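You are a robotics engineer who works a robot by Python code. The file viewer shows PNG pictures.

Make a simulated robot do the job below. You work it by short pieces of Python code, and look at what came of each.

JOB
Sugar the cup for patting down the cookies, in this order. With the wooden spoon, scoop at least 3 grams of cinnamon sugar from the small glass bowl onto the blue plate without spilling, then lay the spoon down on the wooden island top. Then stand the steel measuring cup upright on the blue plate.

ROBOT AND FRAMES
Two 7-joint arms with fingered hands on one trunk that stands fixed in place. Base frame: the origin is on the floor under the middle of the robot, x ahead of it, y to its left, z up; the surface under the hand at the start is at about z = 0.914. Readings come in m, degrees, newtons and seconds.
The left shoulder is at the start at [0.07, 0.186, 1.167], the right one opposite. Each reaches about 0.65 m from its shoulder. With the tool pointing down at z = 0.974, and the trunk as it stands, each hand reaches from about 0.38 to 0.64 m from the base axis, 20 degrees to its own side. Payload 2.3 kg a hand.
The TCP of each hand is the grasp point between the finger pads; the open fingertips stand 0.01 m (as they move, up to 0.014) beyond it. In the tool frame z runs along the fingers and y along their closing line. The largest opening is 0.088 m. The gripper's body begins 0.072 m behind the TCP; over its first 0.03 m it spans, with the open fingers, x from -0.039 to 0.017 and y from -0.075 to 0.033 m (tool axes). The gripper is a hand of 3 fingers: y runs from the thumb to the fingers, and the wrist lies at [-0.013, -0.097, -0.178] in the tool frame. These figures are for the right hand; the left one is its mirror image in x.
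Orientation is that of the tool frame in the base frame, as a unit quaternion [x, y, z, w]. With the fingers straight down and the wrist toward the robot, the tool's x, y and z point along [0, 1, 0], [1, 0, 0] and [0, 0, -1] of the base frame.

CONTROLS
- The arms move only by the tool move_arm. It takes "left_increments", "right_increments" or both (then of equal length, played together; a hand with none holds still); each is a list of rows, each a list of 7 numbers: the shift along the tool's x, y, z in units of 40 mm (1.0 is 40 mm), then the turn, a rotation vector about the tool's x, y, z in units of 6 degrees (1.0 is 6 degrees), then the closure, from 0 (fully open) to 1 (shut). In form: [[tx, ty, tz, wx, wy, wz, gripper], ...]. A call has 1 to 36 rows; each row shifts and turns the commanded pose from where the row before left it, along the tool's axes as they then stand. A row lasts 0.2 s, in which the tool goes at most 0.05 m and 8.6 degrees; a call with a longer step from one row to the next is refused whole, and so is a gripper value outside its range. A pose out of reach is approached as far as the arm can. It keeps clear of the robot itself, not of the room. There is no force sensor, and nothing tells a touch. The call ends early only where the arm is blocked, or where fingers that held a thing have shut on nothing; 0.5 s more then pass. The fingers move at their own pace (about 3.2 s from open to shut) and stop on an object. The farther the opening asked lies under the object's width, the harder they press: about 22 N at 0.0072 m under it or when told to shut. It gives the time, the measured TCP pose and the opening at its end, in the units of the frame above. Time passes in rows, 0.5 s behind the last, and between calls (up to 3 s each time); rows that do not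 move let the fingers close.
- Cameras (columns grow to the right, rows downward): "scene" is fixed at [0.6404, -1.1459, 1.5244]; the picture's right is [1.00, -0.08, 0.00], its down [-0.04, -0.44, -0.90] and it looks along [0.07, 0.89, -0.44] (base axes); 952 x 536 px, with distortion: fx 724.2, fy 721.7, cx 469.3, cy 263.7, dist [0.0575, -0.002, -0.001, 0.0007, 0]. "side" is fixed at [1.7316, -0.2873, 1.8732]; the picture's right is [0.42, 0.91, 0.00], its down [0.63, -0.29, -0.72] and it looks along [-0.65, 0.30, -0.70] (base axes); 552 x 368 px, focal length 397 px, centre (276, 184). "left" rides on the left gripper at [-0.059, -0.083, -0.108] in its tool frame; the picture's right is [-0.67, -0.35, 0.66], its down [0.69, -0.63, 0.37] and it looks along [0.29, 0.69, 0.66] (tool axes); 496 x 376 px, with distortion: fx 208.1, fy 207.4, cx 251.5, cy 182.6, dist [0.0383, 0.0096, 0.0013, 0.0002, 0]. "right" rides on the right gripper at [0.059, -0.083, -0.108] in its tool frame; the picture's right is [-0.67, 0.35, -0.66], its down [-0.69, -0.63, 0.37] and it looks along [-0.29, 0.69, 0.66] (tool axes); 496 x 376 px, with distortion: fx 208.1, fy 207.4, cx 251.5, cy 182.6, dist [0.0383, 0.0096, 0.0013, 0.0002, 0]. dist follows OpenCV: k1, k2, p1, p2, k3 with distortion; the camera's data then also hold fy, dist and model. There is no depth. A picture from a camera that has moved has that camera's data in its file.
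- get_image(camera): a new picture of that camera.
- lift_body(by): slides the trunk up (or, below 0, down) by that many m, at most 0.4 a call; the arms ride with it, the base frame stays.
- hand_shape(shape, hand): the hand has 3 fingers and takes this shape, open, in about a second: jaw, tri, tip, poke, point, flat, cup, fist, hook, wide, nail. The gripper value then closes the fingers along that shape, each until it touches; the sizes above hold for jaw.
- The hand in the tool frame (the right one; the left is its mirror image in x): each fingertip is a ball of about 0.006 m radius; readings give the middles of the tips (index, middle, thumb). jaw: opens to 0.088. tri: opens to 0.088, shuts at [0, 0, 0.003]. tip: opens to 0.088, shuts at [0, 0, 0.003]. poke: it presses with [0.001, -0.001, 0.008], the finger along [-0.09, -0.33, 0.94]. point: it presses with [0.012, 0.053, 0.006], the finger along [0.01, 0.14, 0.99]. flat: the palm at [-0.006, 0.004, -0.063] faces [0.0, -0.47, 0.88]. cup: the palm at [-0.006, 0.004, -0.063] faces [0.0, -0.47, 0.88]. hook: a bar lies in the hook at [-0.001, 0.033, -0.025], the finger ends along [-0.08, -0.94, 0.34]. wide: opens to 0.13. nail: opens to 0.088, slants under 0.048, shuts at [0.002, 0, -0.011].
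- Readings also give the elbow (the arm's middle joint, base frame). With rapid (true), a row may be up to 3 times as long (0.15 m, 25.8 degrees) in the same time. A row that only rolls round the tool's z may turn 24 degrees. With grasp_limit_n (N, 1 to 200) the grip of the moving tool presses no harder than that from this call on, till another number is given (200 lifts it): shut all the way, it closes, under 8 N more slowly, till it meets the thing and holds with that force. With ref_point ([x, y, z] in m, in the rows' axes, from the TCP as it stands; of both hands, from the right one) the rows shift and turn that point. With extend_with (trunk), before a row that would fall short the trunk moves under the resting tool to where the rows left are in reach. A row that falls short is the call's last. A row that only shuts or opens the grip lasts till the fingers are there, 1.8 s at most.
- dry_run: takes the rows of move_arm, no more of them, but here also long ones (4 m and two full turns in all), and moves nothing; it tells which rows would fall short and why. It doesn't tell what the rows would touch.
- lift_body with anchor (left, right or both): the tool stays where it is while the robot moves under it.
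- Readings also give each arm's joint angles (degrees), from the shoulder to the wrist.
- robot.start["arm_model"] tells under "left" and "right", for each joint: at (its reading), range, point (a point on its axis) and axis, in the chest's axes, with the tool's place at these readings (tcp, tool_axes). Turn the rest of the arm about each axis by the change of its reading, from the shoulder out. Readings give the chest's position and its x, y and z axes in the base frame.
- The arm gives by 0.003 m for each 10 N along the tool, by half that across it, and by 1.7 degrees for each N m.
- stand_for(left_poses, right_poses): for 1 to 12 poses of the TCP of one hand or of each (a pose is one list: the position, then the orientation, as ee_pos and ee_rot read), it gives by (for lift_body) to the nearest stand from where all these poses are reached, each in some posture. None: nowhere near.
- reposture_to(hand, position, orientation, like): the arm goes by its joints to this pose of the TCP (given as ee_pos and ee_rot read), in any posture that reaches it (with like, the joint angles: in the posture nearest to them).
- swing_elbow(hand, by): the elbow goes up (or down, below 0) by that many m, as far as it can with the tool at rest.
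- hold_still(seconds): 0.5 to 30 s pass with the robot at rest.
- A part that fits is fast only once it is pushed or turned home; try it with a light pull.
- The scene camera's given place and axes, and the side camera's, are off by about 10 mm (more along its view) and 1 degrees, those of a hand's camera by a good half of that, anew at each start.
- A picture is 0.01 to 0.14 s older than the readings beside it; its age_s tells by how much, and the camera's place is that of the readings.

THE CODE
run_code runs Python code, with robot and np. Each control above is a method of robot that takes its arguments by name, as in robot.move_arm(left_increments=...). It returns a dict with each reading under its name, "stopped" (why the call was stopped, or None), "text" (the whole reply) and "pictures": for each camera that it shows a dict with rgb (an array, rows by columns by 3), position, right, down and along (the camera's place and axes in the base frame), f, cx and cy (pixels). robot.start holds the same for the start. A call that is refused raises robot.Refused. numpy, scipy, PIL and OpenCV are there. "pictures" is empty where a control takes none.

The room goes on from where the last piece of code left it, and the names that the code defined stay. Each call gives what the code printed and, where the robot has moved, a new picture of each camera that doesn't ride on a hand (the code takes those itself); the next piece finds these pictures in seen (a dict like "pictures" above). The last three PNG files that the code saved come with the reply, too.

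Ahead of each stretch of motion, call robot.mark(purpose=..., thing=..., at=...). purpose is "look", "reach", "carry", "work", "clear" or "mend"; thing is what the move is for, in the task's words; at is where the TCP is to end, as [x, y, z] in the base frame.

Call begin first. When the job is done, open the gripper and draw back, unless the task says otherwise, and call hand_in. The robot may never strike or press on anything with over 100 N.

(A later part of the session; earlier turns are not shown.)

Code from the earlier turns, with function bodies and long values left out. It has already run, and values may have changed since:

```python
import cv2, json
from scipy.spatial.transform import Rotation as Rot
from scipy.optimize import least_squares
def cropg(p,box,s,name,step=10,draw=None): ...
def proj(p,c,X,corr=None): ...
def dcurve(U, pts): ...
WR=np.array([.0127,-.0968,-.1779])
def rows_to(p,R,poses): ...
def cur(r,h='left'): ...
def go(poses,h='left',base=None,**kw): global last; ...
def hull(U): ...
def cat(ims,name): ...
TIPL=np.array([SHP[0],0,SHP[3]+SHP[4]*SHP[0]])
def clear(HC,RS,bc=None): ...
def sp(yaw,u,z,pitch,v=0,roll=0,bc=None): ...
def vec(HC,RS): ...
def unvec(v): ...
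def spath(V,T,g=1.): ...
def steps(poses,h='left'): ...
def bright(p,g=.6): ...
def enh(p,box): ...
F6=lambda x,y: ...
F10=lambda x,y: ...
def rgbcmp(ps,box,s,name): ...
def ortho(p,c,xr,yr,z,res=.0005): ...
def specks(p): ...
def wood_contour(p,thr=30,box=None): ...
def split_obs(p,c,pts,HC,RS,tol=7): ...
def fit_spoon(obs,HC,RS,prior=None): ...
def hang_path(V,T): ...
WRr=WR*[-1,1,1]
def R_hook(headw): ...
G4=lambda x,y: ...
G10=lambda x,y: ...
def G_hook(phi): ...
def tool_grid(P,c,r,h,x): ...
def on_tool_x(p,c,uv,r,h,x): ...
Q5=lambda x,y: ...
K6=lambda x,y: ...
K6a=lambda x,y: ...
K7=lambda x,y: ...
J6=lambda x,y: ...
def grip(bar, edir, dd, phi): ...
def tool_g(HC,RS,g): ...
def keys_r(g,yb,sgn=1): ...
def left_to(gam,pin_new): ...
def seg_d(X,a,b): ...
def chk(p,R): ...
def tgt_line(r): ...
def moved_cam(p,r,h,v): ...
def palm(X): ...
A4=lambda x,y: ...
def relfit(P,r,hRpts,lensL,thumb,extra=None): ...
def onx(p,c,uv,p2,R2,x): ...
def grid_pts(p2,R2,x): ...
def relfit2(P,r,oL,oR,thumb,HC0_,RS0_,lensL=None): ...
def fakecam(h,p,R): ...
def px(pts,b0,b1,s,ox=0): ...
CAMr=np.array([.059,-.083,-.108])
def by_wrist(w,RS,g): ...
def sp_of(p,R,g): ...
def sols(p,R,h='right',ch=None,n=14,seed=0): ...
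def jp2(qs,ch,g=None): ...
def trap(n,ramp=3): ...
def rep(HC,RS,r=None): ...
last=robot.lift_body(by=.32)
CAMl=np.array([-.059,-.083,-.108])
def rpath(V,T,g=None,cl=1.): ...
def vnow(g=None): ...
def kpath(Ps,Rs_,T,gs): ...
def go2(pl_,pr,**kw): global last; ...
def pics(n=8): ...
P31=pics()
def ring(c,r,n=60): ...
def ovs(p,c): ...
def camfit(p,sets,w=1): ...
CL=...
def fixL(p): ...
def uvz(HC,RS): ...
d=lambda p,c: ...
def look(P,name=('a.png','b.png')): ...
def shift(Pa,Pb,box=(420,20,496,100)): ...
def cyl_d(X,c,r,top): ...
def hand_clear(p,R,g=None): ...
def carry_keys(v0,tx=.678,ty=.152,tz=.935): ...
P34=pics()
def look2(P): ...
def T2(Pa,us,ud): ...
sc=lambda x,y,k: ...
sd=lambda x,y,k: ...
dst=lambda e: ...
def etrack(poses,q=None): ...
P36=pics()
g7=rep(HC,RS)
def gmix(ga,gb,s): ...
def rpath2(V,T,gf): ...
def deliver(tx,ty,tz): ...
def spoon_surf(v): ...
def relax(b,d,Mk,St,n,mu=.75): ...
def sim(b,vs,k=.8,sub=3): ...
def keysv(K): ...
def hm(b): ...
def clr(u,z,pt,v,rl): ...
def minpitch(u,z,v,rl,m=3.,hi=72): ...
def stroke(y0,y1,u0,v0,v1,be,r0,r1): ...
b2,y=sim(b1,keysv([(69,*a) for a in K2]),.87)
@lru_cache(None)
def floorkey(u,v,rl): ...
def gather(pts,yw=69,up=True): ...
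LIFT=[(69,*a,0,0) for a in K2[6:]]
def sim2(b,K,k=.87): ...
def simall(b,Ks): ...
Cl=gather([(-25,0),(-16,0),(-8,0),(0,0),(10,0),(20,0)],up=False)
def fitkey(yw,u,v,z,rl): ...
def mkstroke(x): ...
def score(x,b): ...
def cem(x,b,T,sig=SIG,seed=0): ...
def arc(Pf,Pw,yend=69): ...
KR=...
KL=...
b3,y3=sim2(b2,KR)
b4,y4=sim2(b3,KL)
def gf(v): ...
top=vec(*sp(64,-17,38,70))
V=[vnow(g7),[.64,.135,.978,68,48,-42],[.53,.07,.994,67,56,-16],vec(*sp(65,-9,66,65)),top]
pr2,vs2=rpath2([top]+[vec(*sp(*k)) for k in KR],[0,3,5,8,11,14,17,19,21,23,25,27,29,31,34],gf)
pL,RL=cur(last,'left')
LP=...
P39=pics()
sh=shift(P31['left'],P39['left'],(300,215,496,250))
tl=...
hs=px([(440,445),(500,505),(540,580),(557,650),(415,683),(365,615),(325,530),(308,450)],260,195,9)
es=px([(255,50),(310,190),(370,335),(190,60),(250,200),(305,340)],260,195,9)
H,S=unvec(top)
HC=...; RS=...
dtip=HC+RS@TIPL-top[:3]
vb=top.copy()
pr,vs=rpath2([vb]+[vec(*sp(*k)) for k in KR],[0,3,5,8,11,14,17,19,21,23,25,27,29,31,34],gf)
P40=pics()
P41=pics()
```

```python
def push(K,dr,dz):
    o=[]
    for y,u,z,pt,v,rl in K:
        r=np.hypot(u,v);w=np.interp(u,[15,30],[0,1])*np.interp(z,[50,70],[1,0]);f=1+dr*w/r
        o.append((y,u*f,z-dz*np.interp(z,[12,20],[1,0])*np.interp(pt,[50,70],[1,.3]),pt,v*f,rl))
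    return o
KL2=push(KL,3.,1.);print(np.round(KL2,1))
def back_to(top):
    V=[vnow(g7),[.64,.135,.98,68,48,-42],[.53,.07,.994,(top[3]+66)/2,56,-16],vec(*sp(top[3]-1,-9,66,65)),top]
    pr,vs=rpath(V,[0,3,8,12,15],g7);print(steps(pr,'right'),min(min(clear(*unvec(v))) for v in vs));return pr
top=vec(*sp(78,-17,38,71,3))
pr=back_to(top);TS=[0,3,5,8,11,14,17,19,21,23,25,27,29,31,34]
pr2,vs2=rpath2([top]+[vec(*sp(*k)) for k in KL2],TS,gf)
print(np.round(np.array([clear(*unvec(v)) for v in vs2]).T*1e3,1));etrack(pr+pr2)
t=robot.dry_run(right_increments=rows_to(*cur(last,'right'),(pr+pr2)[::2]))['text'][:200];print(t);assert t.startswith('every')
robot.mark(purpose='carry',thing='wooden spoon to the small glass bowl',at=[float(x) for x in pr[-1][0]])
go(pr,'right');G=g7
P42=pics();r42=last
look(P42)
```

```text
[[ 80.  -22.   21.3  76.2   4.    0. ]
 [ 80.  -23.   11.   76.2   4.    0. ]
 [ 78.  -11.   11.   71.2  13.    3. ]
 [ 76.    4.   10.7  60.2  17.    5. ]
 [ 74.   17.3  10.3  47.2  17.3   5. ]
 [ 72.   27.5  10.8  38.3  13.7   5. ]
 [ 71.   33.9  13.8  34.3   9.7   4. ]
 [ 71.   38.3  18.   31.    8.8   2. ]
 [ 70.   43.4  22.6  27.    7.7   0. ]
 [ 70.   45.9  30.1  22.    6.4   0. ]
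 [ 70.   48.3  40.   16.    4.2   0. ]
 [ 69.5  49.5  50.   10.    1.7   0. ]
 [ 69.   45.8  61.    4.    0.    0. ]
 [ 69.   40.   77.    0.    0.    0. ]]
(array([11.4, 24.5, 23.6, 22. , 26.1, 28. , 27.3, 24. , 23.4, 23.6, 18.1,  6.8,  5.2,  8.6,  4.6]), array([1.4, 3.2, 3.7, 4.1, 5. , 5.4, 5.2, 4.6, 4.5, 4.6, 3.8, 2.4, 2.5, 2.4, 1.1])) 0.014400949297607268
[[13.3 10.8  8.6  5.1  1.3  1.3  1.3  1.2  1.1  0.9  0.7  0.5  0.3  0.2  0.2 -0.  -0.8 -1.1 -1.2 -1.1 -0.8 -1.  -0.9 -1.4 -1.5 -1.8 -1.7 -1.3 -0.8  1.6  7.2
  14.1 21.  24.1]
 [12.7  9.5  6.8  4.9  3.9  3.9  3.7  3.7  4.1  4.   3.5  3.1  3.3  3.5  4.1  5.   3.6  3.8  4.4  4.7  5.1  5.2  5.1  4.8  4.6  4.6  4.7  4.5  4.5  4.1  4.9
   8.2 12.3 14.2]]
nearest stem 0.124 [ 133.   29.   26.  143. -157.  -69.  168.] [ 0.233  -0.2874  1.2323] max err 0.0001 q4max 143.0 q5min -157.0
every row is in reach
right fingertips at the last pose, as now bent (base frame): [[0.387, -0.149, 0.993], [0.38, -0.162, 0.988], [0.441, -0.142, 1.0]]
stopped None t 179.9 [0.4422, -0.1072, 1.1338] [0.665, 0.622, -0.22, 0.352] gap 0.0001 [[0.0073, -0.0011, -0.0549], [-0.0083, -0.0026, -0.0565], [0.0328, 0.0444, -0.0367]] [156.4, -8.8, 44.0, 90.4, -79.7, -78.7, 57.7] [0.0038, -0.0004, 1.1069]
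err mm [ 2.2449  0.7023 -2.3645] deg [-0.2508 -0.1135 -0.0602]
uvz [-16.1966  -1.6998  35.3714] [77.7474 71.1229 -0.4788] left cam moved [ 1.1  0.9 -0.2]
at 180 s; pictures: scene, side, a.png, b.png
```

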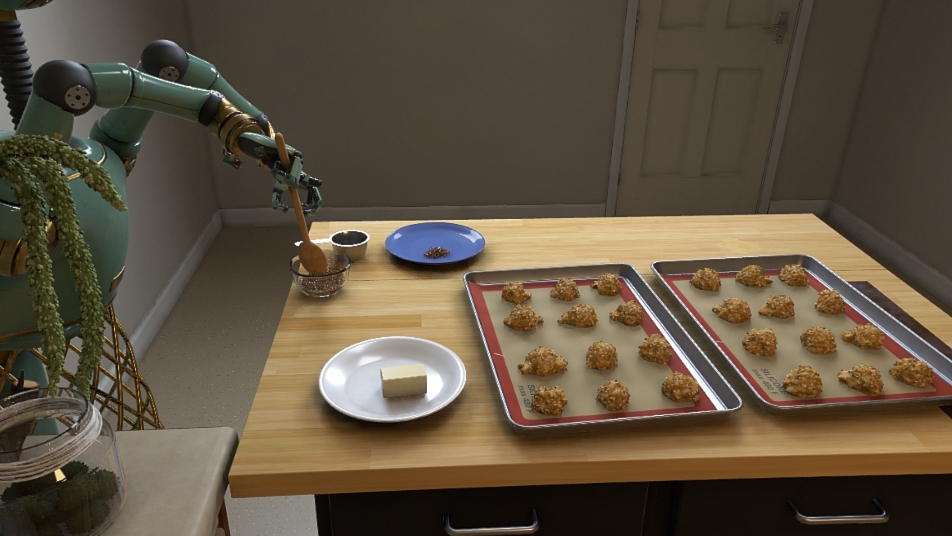

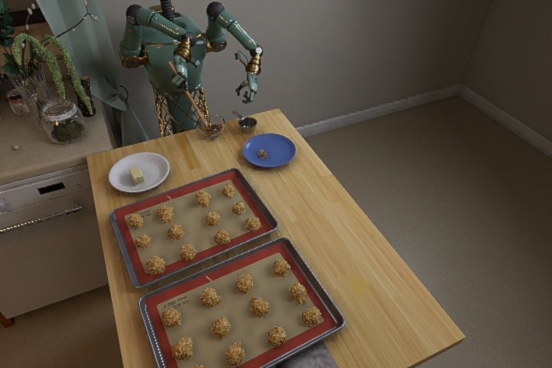

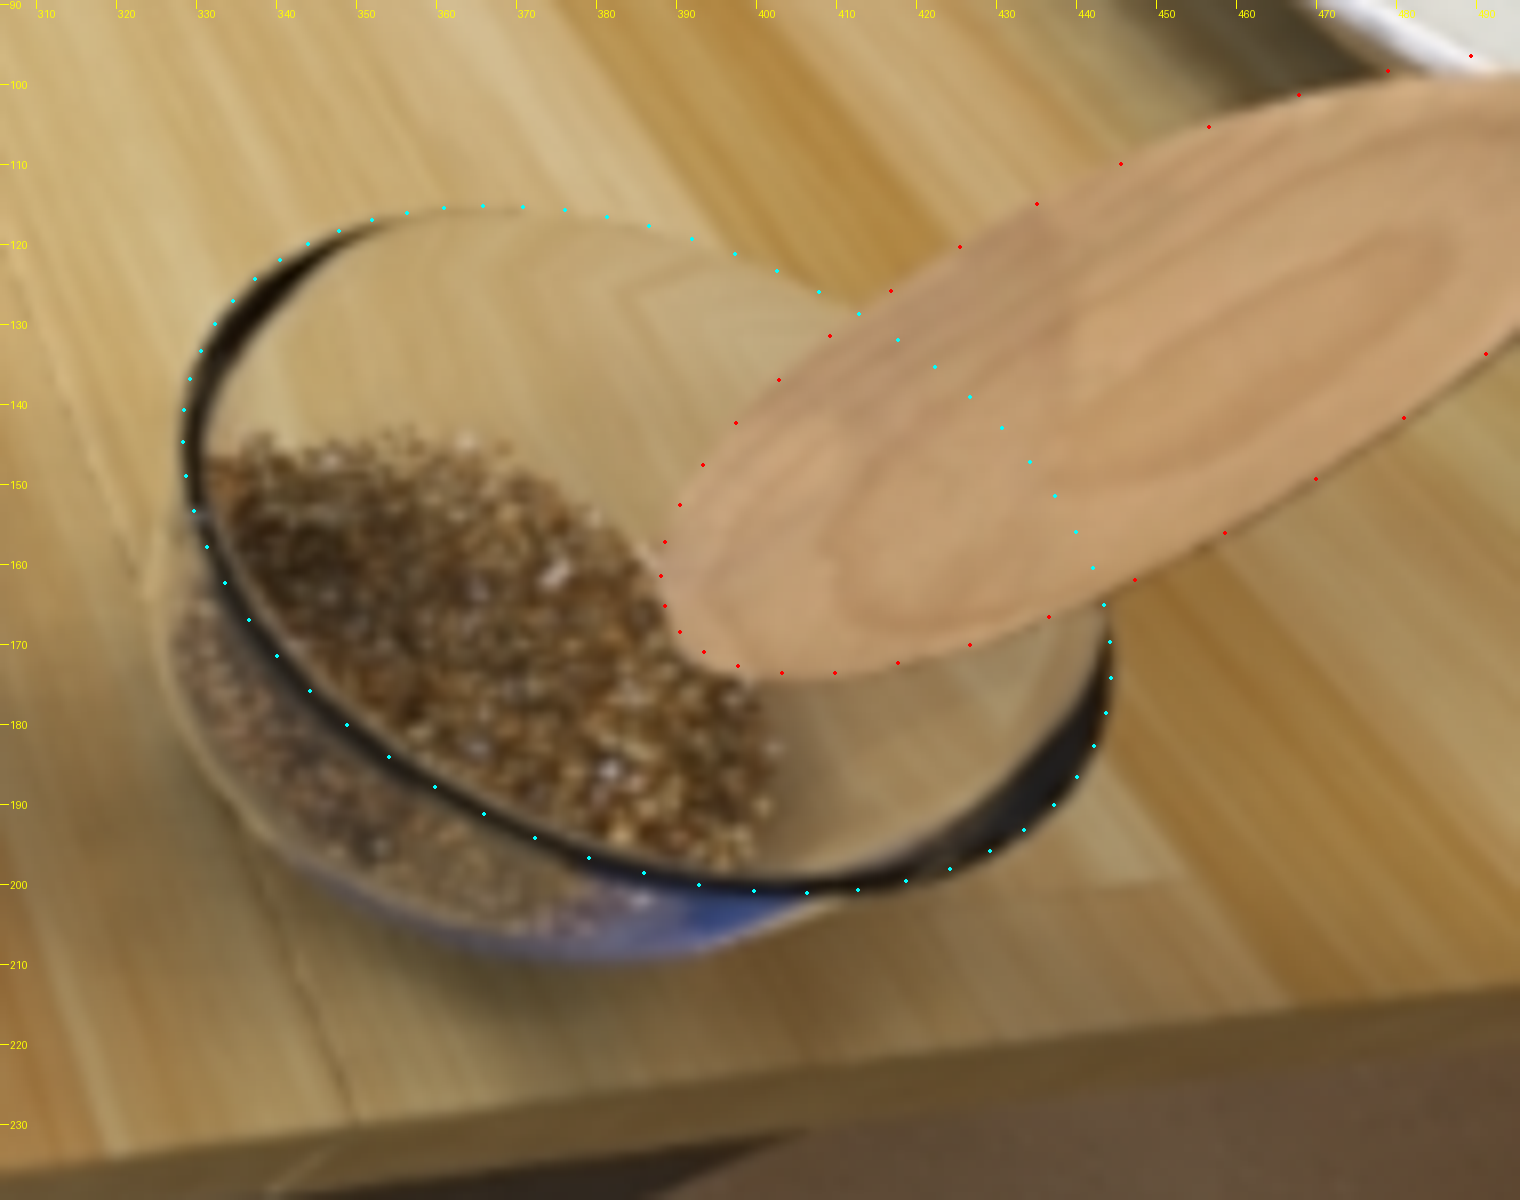

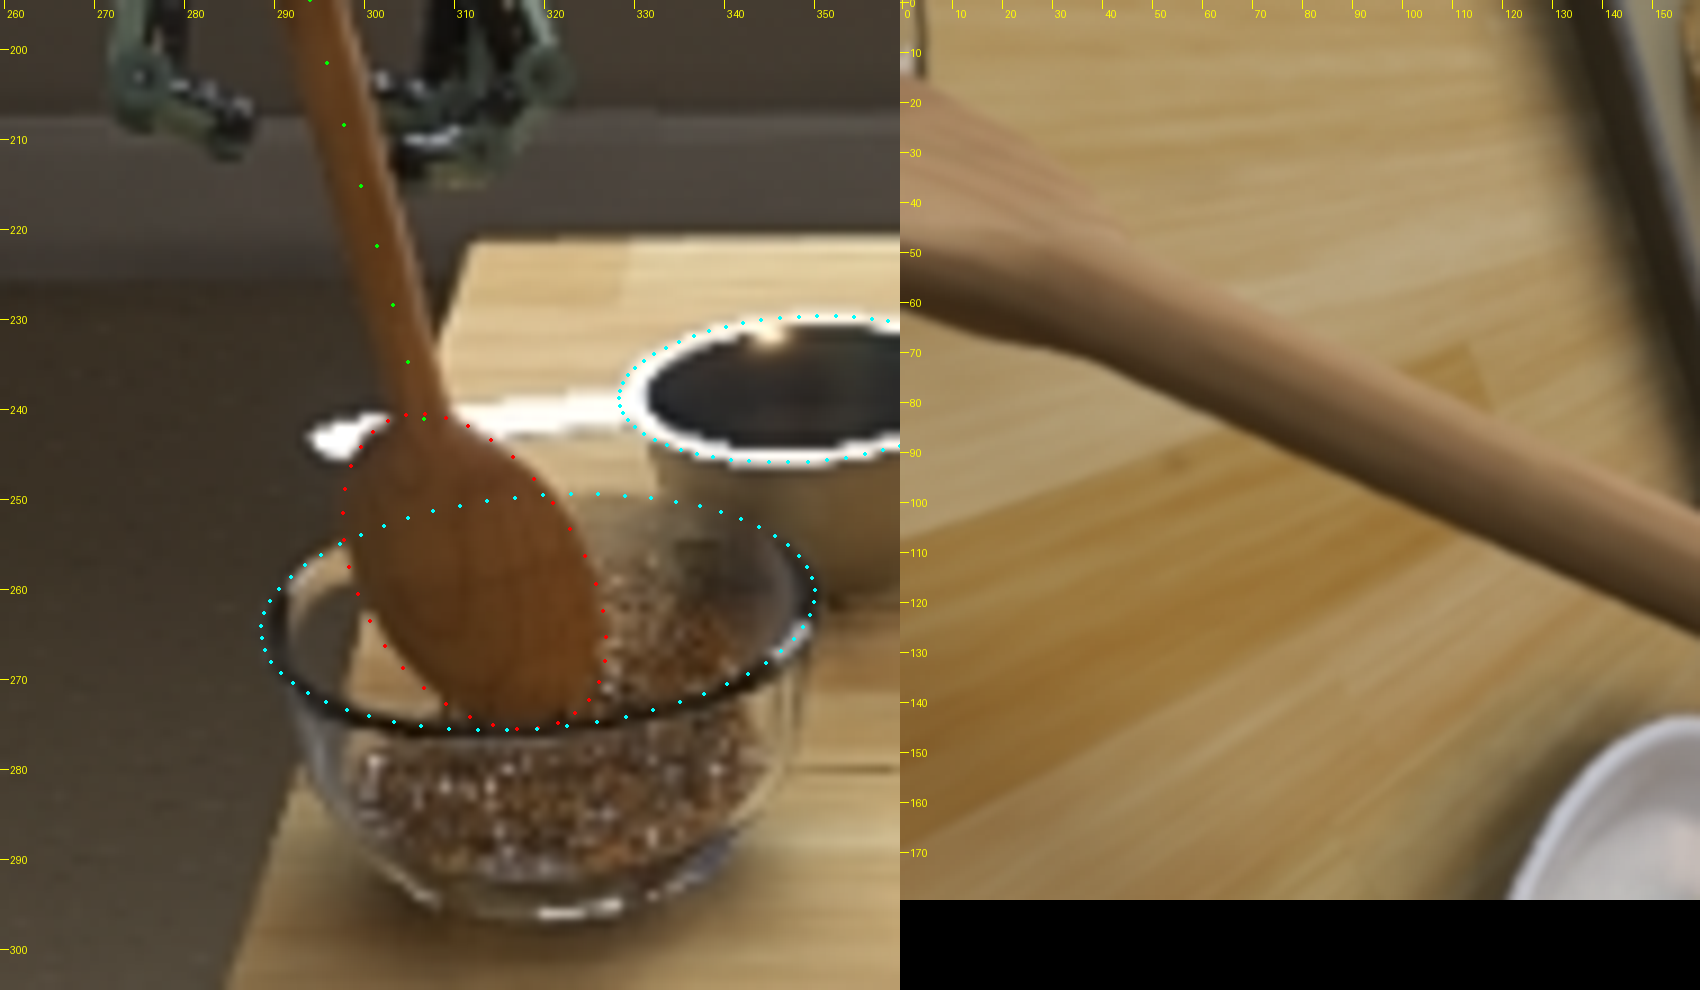

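```python
KL2[-1]=(69,41,77,1,-5,0)
pr,vs=rpath2([vnow(g7)]+[vec(*sp(*k)) for k in KL2],TS,gf)
robot.mark(purpose='work',thing='cinnamon sugar, with the wooden spoon',at=[float(x) for x in pr[-1][0]])
go(pr,'right');print(last['right_elbow'],dst(np.array(last['right_elbow'])))
G=gf(vs[-1])
P43=pics();r43=last
look(P43);print('plant',shift(P34['scene'],P43['scene'],(10,140,60,200)))
```

```text
stopped None t 187.6 [0.4111, -0.1416, 0.9481] [0.813, 0.527, 0.246, 0.006] gap 0.0001 [[0.0073, -0.0011, -0.0549], [-0.0083, -0.0026, -0.0565], [0.0328, 0.0444, -0.0367]] [128.5, 38.1, 35.7, 143.7, -153.5, -74.7, 155.5] [0.0046, -0.0003, 1.106]
err mm [-2.5429  1.9596  2.3859] deg [ 0.0972 -0.1512  0.2262]
[0.2305, -0.3194, 1.2078] 0.09609610245395134
uvz [42.0063 -2.8277 79.1114] [68.8022  1.0801  0.1913] left cam moved [ 1.7 -0.5  0.3]
plant [-0.1896 -0.0268]
at 188 s; pictures: scene, side, a.png, b.png
```

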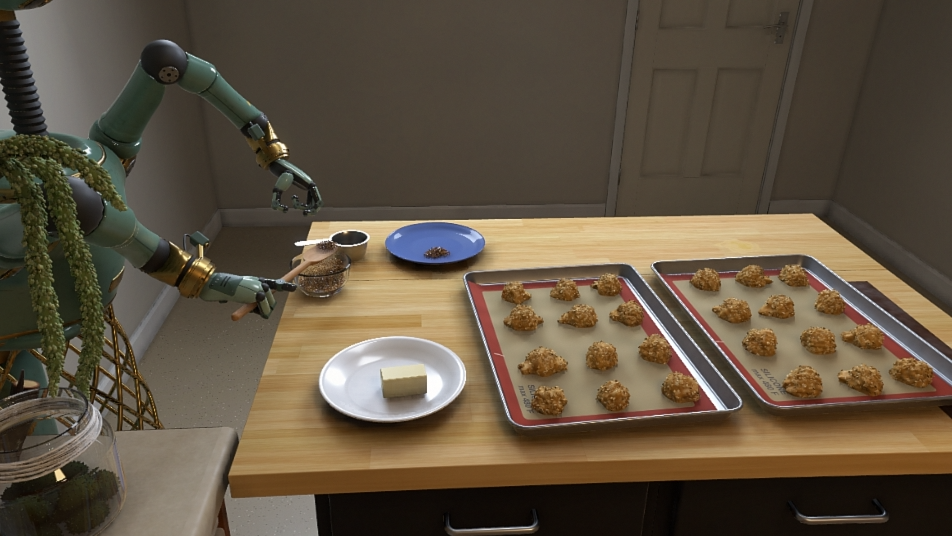

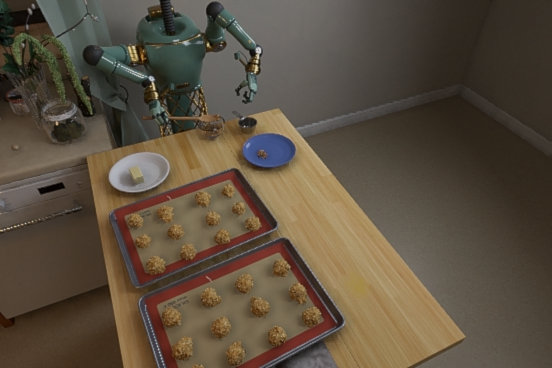

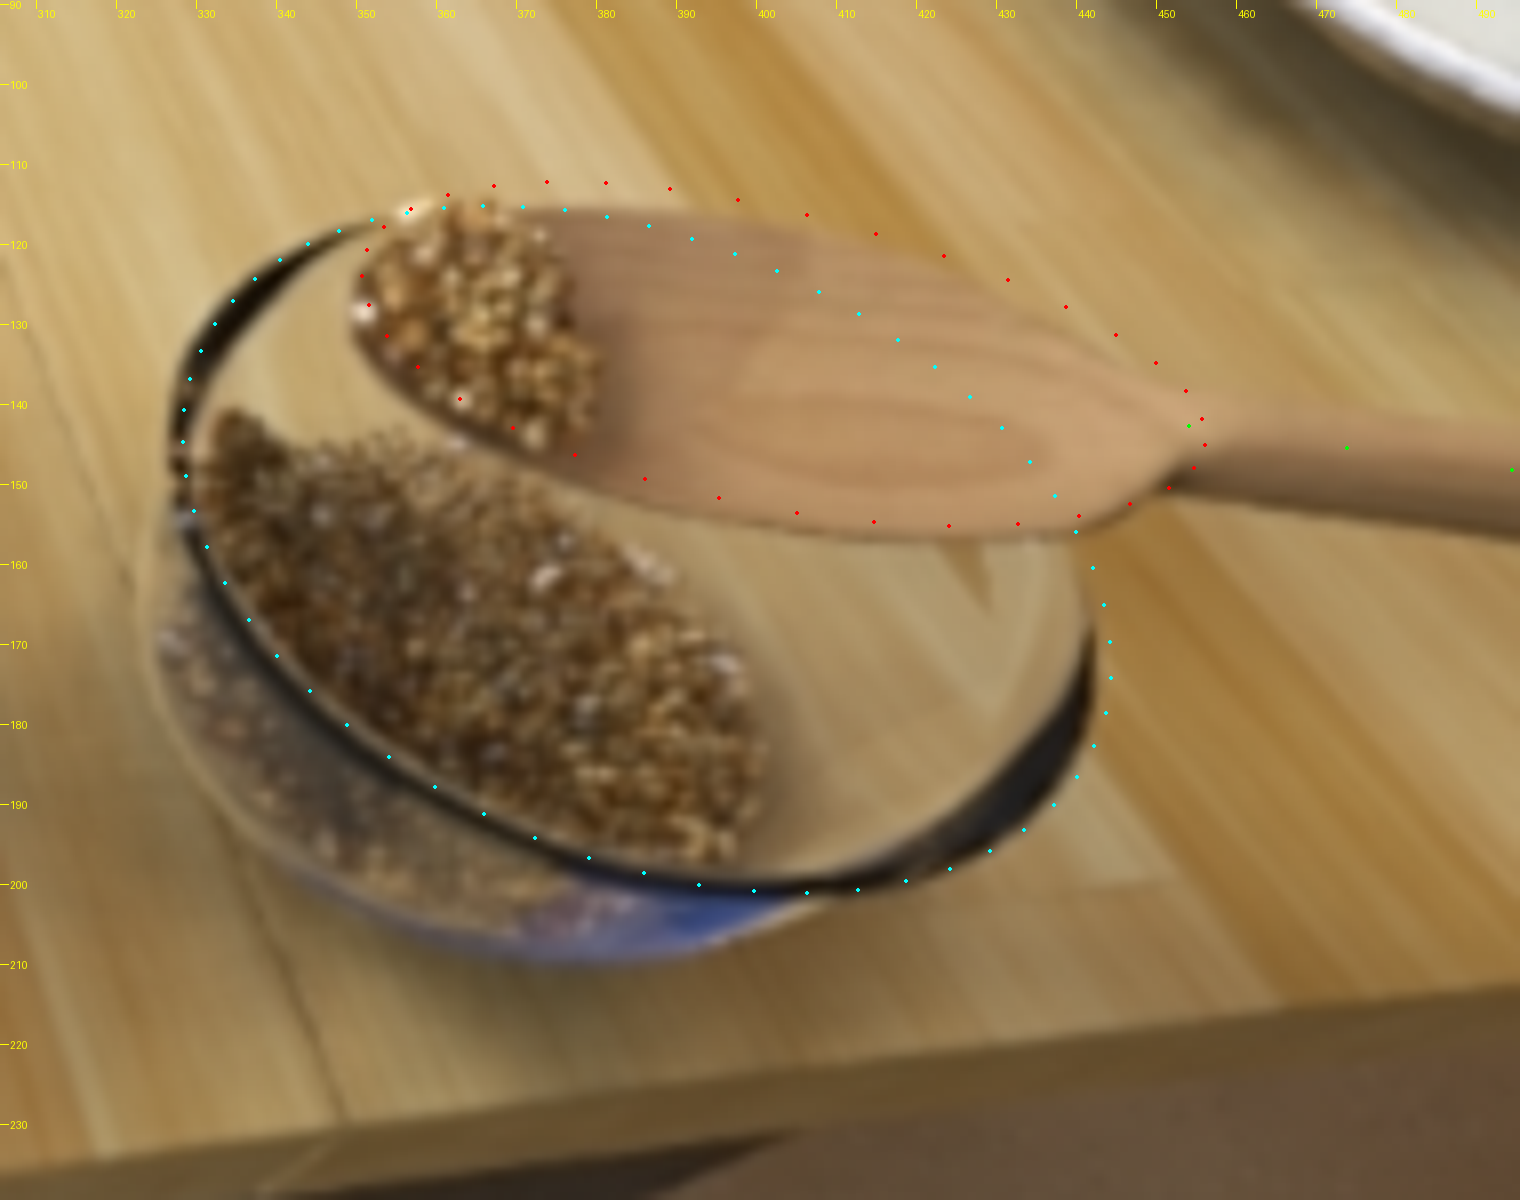

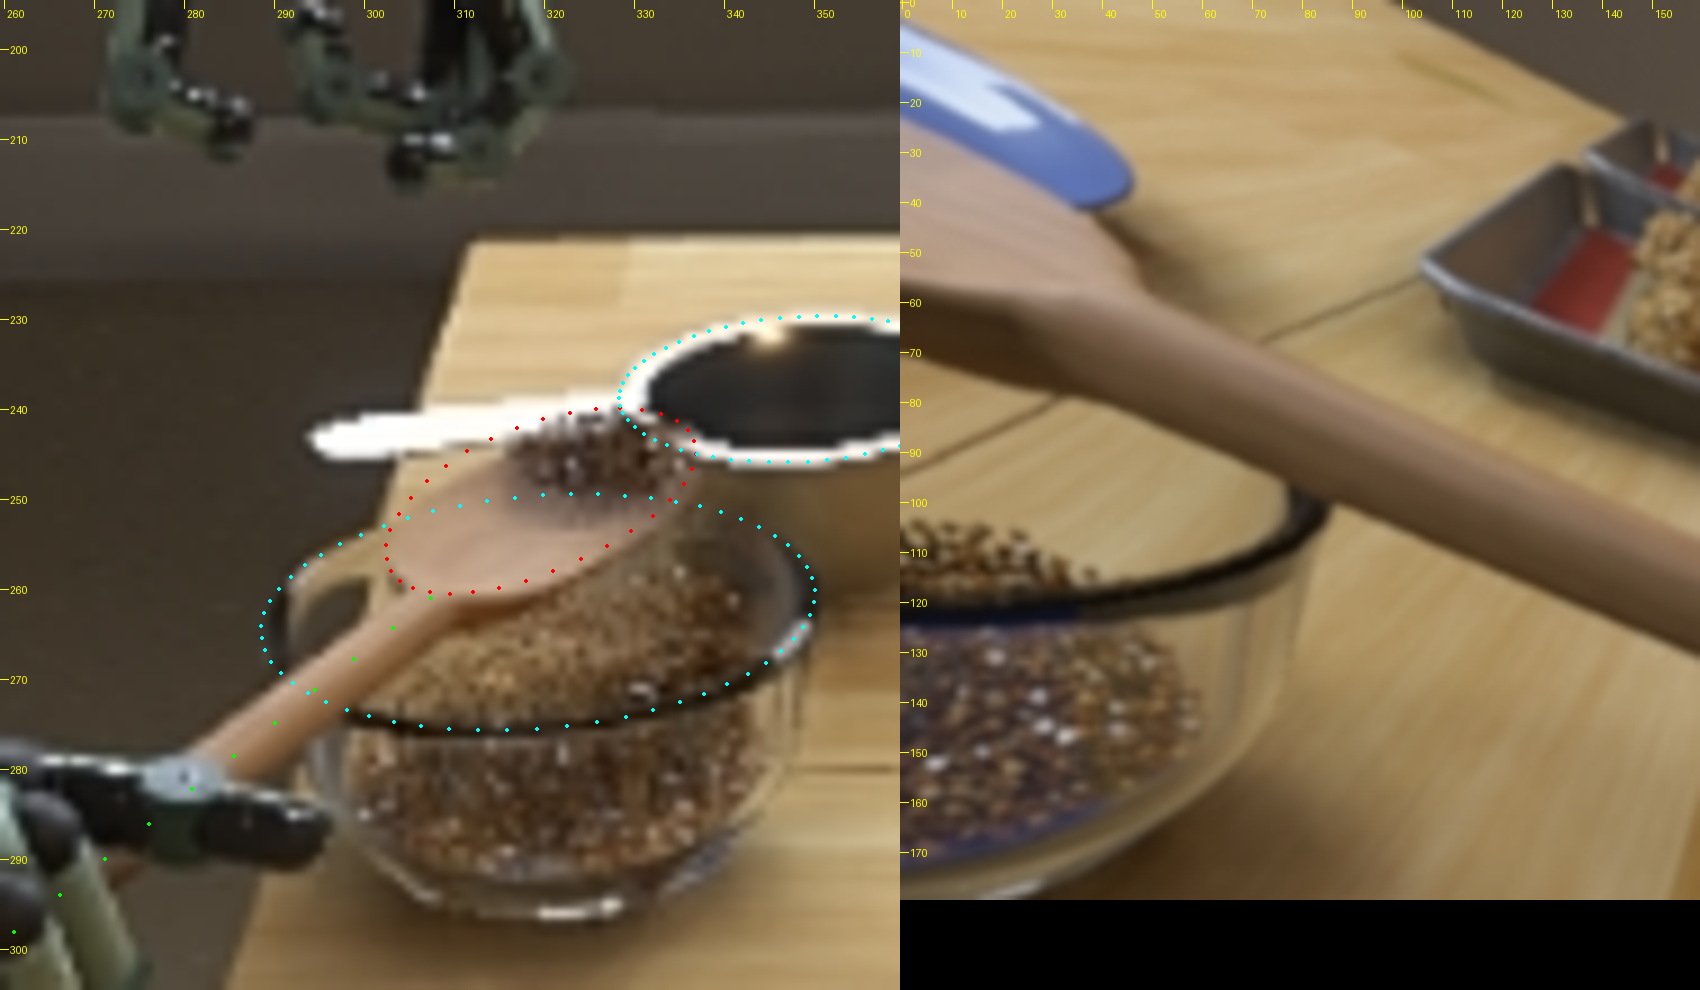

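```python
deliver(.682,.146,.944)
P44=pics();r44=last
look2(P44);print('plant',shift(P34['scene'],P44['scene'],(10,140,60,200)))
cat([cropg(P44['left'],(210,56,258,98),17,None,step=5),cropg(P44['scene'],(415,232,457,266),20,None,step=5)],'b.png')
```

```text
(array([ 2.3,  6.4,  9.8, 12.3, 14. , 14.8, 14.9, 14.2, 16.7, 21.3, 23.5, 23.3, 20.7, 15.7,  8.3,  3.3,  2.9,  3.3,  4.1,  5.1,  6.2,  7.3,  8.8, 10.3, 11.5,
       12.1, 12. , 12.9, 14.8, 15.3, 14.5, 12.2,  8.4,  3.1]), array([0.1, 0.4, 0.5, 0.6, 0.6, 0.5, 0.4, 0.3, 0.4, 0.6, 0.7, 0.8, 0.7, 0.6, 0.5, 0.9, 1.6, 2.1, 2.5, 2.7, 2.8, 2.7, 3.2, 4.4, 5.2, 5.4, 5. , 5.1, 5.8, 5.9,
       5.5, 4.6, 3.2, 1.2])) [ 13. 107.  33.  34.  20.]
nearest stem 0.1 [ 128.   38.   36.  141. -153.  -73.  155.] [ 0.2301 -0.315   1.2084] max err 0.0002 q4max 141.0 q5min -153.0
stopped None t 194.9 [0.6614, -0.0219, 1.082] [0.533, 0.688, 0.153, 0.469] gap 0.0001 [[0.0073, -0.0011, -0.0549], [-0.0083, -0.0026, -0.0565], [0.0328, 0.0444, -0.0367]] [115.2, -15.9, 21.6, 50.1, -142.1, -38.5, 105.3] [0.006, 0.0018, 1.1067]
err mm [2.0493 2.8482 1.5519] deg [-0.2979 -0.1473 -0.1953]
[0.2752, -0.1169, 1.1799]
[  0.6842   0.1483   0.9469  67.7917  46.1303 -50.4828]
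plant [-0.0249 -0.0178]
at 195 s; pictures: scene, side, a.png, c.png, b.png
```

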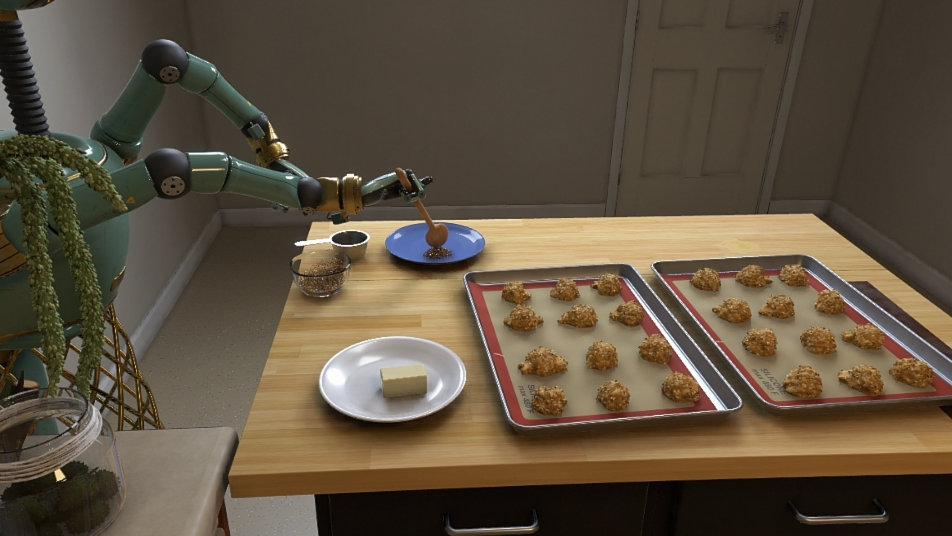

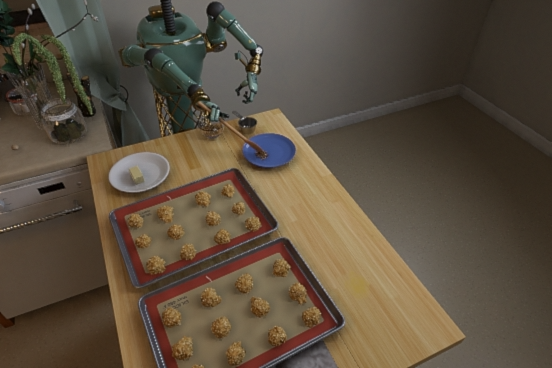

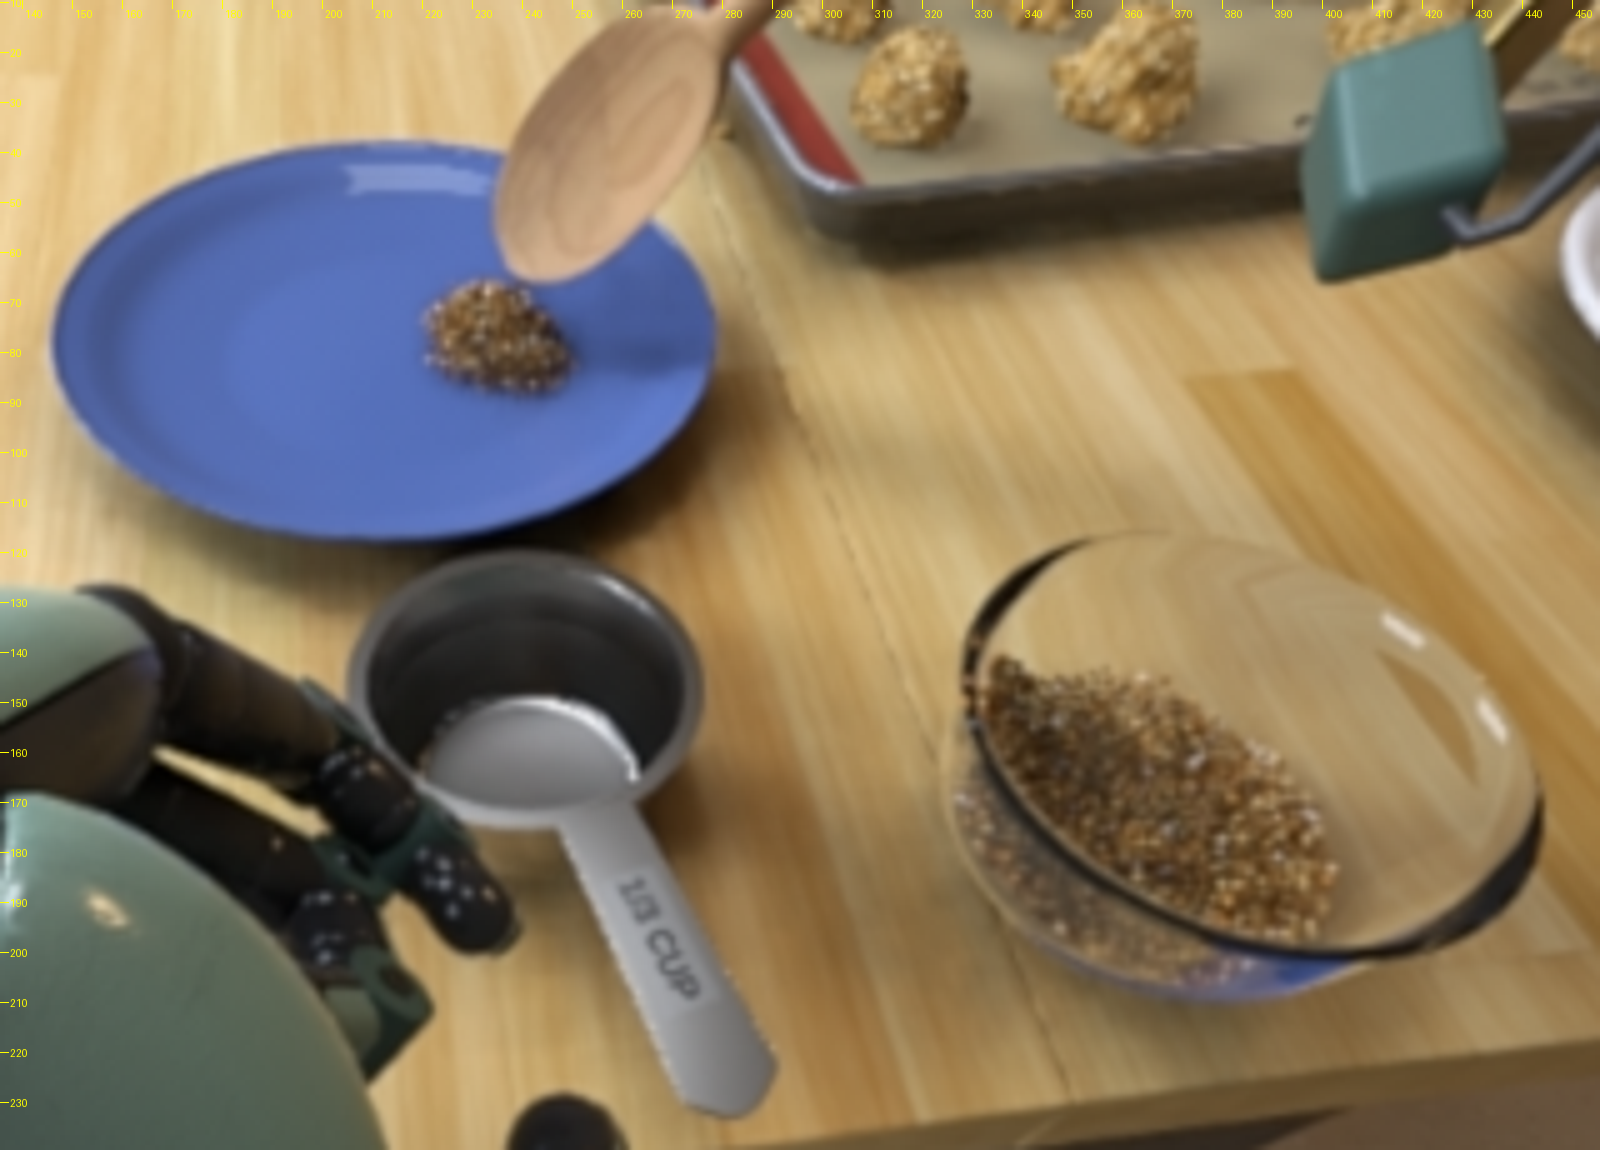

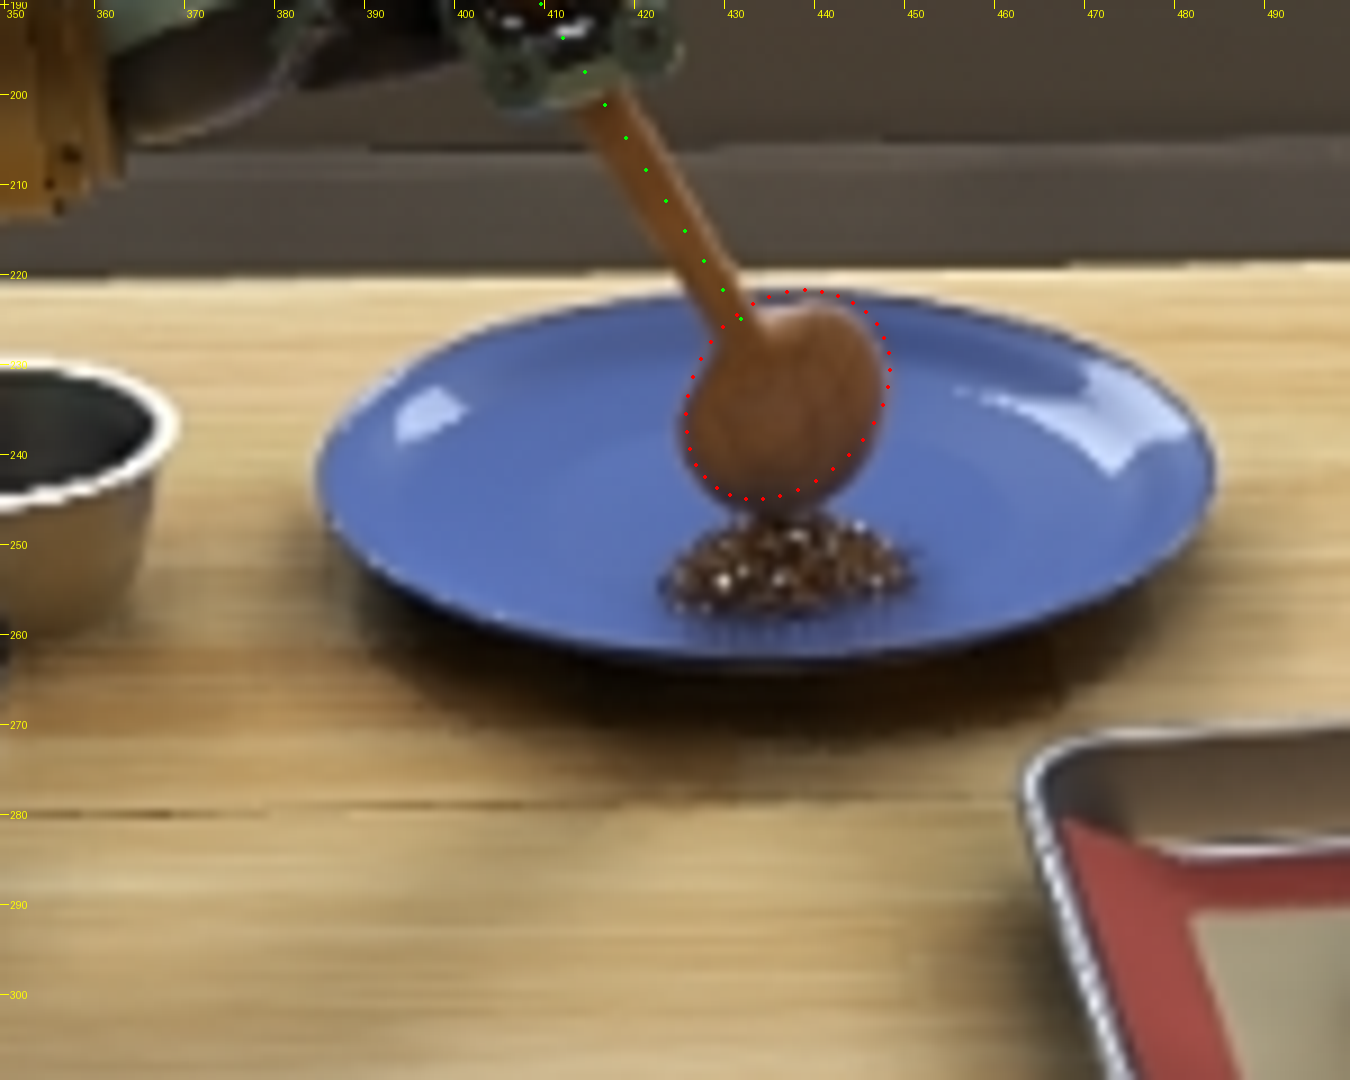

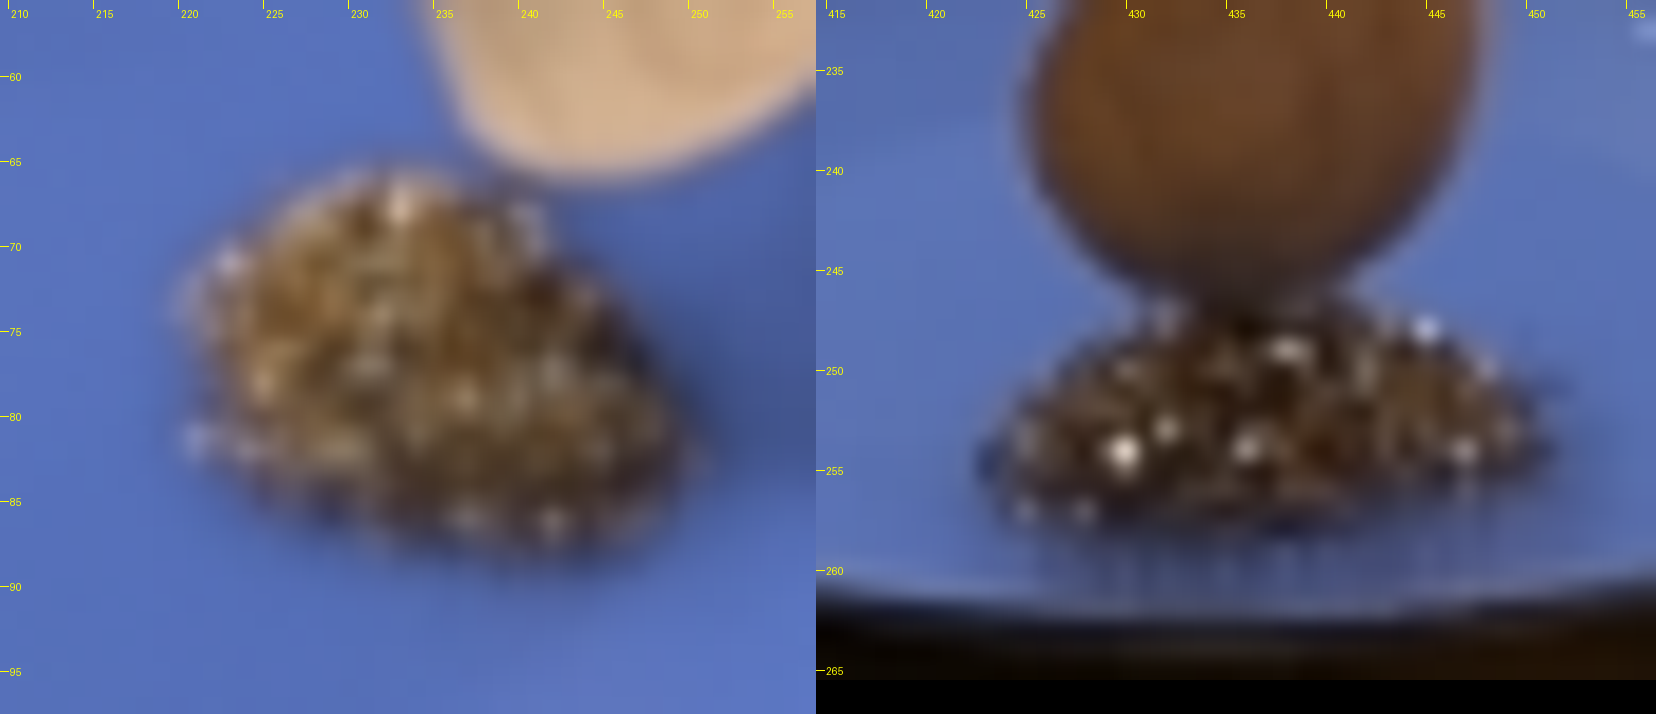

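```python
def heap(x,pw):
    cx,cy,a,b,th,h,z0=x;t=np.linspace(0,2*np.pi,60);o=[]
    for r in np.linspace(0.05,1,12): o.append(np.c_[cx+r*(a*np.cos(t)*np.cos(th)-b*np.sin(t)*np.sin(th)),cy+r*(a*np.cos(t)*np.sin(th)+b*np.sin(t)*np.cos(th)),0*t+z0+h*(1-r**pw)])
    return np.concatenate(o)
def fitheap(ol,os_):
    for pw in(1.2,2):
        f=lambda x:np.r_[dcurve(hull(proj(CL,'left',heap(x,pw))),ol),dcurve(hull(proj(P44['scene'],'scene',heap(x,pw))),os_),(x[6]-.9228)/.001]
        s=least_squares(f,[.668,.148,.027,.02,.4,.01,.9228],x_scale=[.001]*4+[.1,.001,.001]);x=s.x
        sd_=np.sqrt(np.diag(np.linalg.pinv(s.jac.T@s.jac)))*.6
        print(pw,x,'sd h',sd_[5].round(4),'rms',np.sqrt(np.mean(s.fun**2)).round(2),'mL',(np.pi*x[2]*x[3]*x[5]*pw/(pw+2)*1e6).round(2),'less 1mm skin',(np.pi*(x[2]-.0015)*(x[3]-.0015)*(x[5]-.001)*pw/(pw+2)*1e6).round(2))
    return x
ol=px([(180,305),(215,250),(290,203),(380,175),(450,183),(535,215),(610,300),(670,380),(705,460),(665,525),(590,558),(470,555),(370,535),(260,490),(200,440)],210,56,17)
os_=px([(985,460),(1020,400),(1080,350),(1160,305),(1340,298),(1430,322),(1500,370),(1540,440),(1490,492),(1390,515),(1280,535),(1150,533),(1030,520)],415,232,20,816)
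hx=fitheap(ol,os_)
b3,y3=sim2(b2,push(KR,-2.5,0));b4,y4=sim2(b3,KL);print(y3,y4)
for n,K in(('R',KR),('L',KL),('C',Cl+LIFT)):print(n,sim2(b4,K)[1])
cat([hm(b4),cropg(bright(P44['left'],.75),(318,135,412,212),7,None,step=10),cropg(bright(P44['scene'],.75),(288,245,352,300),10,None,step=10)],'b.png')
```

```text
1.2 [0.6726 0.1472 0.0298 0.0225 0.4737 0.019  0.9219] sd h 0.0009 rms 0.5 mL 15.06 less 1mm skin 12.65
2 [0.6726 0.1472 0.0297 0.0224 0.4818 0.0147 0.9218] sd h 0.001 rms 0.49 mL 15.34 less 1mm skin 12.67
1.587633531142618 2.1503384871552167
R 1.3832756798044938
L 1.0497113369002469
C 2.0522112724421464
at 195 s; pictures: b.png
```

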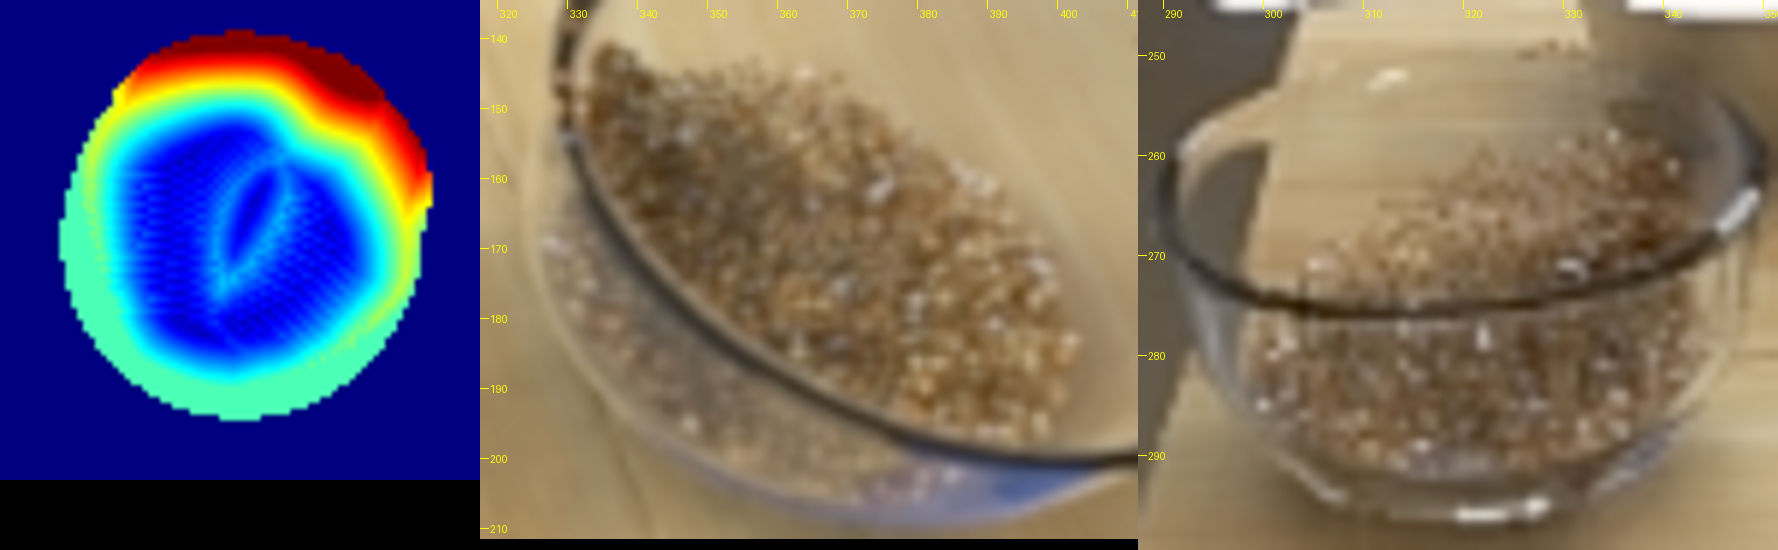

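```python
def outline(p,box,s=8,excl=None):
    im=cv2.resize(p['rgb'][box[1]:box[3],box[0]:box[2]].astype(np.float32),None,fx=s,fy=s,interpolation=cv2.INTER_CUBIC)
    m=((im[...,2]-im[...,0])/(im[...,2]+im[...,0]+20)<.15).astype(np.uint8)
    c=max(cv2.findContours(m,cv2.RETR_EXTERNAL,cv2.CHAIN_APPROX_NONE)[0],key=len)[:,0].astype(float)
    c=(c[::max(1,len(c)//30)]+.5)/s-.5+box[:2];return c[c[:,1]>box[1]+.2]
for n,P,bl,bs in(('1',P36,(212,58,258,95),(415,240,458,261)),('2',P39,(212,58,258,95),(415,240,458,261)),('3',P42,(212,58,258,95),(415,240,458,261)),('4',P44,(212,67,258,95),(415,247,458,261))):
    ol=outline(P['left'],bl)-shift(P31['left'],P['left'],(140,60,205,122));os_=outline(P['scene'],bs)
    for pw in(1.3,):
      for sz in(.001,.01):
        f=lambda x:np.r_[dcurve(hull(proj(CL,'left',heap(x,pw))),ol),dcurve(hull(proj(P['scene'],'scene',heap(x,pw))),os_),(x[6]-.9228)/sz]
        s=least_squares(f,[.668,.148,.025,.018,.4,.013,.9228],x_scale=[.001]*4+[.1,.001,.001]);x=s.x
        print(n,sz,x,'rms',np.sqrt(np.mean(s.fun**2)).round(2),'mL',(np.pi*x[2]*x[3]*x[5]*pw/(pw+2)*1e6).round(2))
a=P31['left']['rgb'].astype(np.float32);b=P44['left']['rgb'].astype(np.float32);sh=shift(P31['left'],P44['left'],(300,215,496,250))
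b=cv2.warpAffine(b,np.float32([[1,0,-sh[0]],[0,1,-sh[1]]]),(496,376));d=(b-a).mean(2);d-=cv2.GaussianBlur(d,(0,0),3)
cropg(np.repeat(np.clip(128+d*6,0,255).astype(np.uint8)[...,None],3,2),(136,10,456,240),5,'a.png',step=20)
cat([cropg(P['left'],(310,120,360,180),14,None,step=5) for P in(P31,P44)],'b.png')
```

```text
1 0.001 [0.6676 0.151  0.0236 0.013  0.3982 0.0109 0.9226] rms 0.46 mL 4.15
1 0.01 [0.6676 0.151  0.0236 0.013  0.3988 0.011  0.9226] rms 0.46 mL 4.16
2 0.001 [0.6716 0.1497 0.0261 0.0155 0.2498 0.0128 0.9222] rms 0.47 mL 6.38
2 0.01 [0.6718 0.1497 0.026  0.0154 0.2497 0.0133 0.9219] rms 0.46 mL 6.59
3 0.001 [0.6723 0.1493 0.0265 0.0178 0.2752 0.016  0.9218] rms 0.43 mL 9.35
3 0.01 [0.6724 0.1493 0.0265 0.0178 0.279  0.0162 0.9216] rms 0.41 mL 9.46
4 0.001 [0.6732 0.1474 0.0286 0.0218 0.4111 0.0212 0.9217] rms 0.57 mL 16.36
4 0.01 [0.6733 0.1474 0.0285 0.0215 0.4489 0.0226 0.9213] rms 0.54 mL 17.18
at 195 s; pictures: a.png, b.png
```

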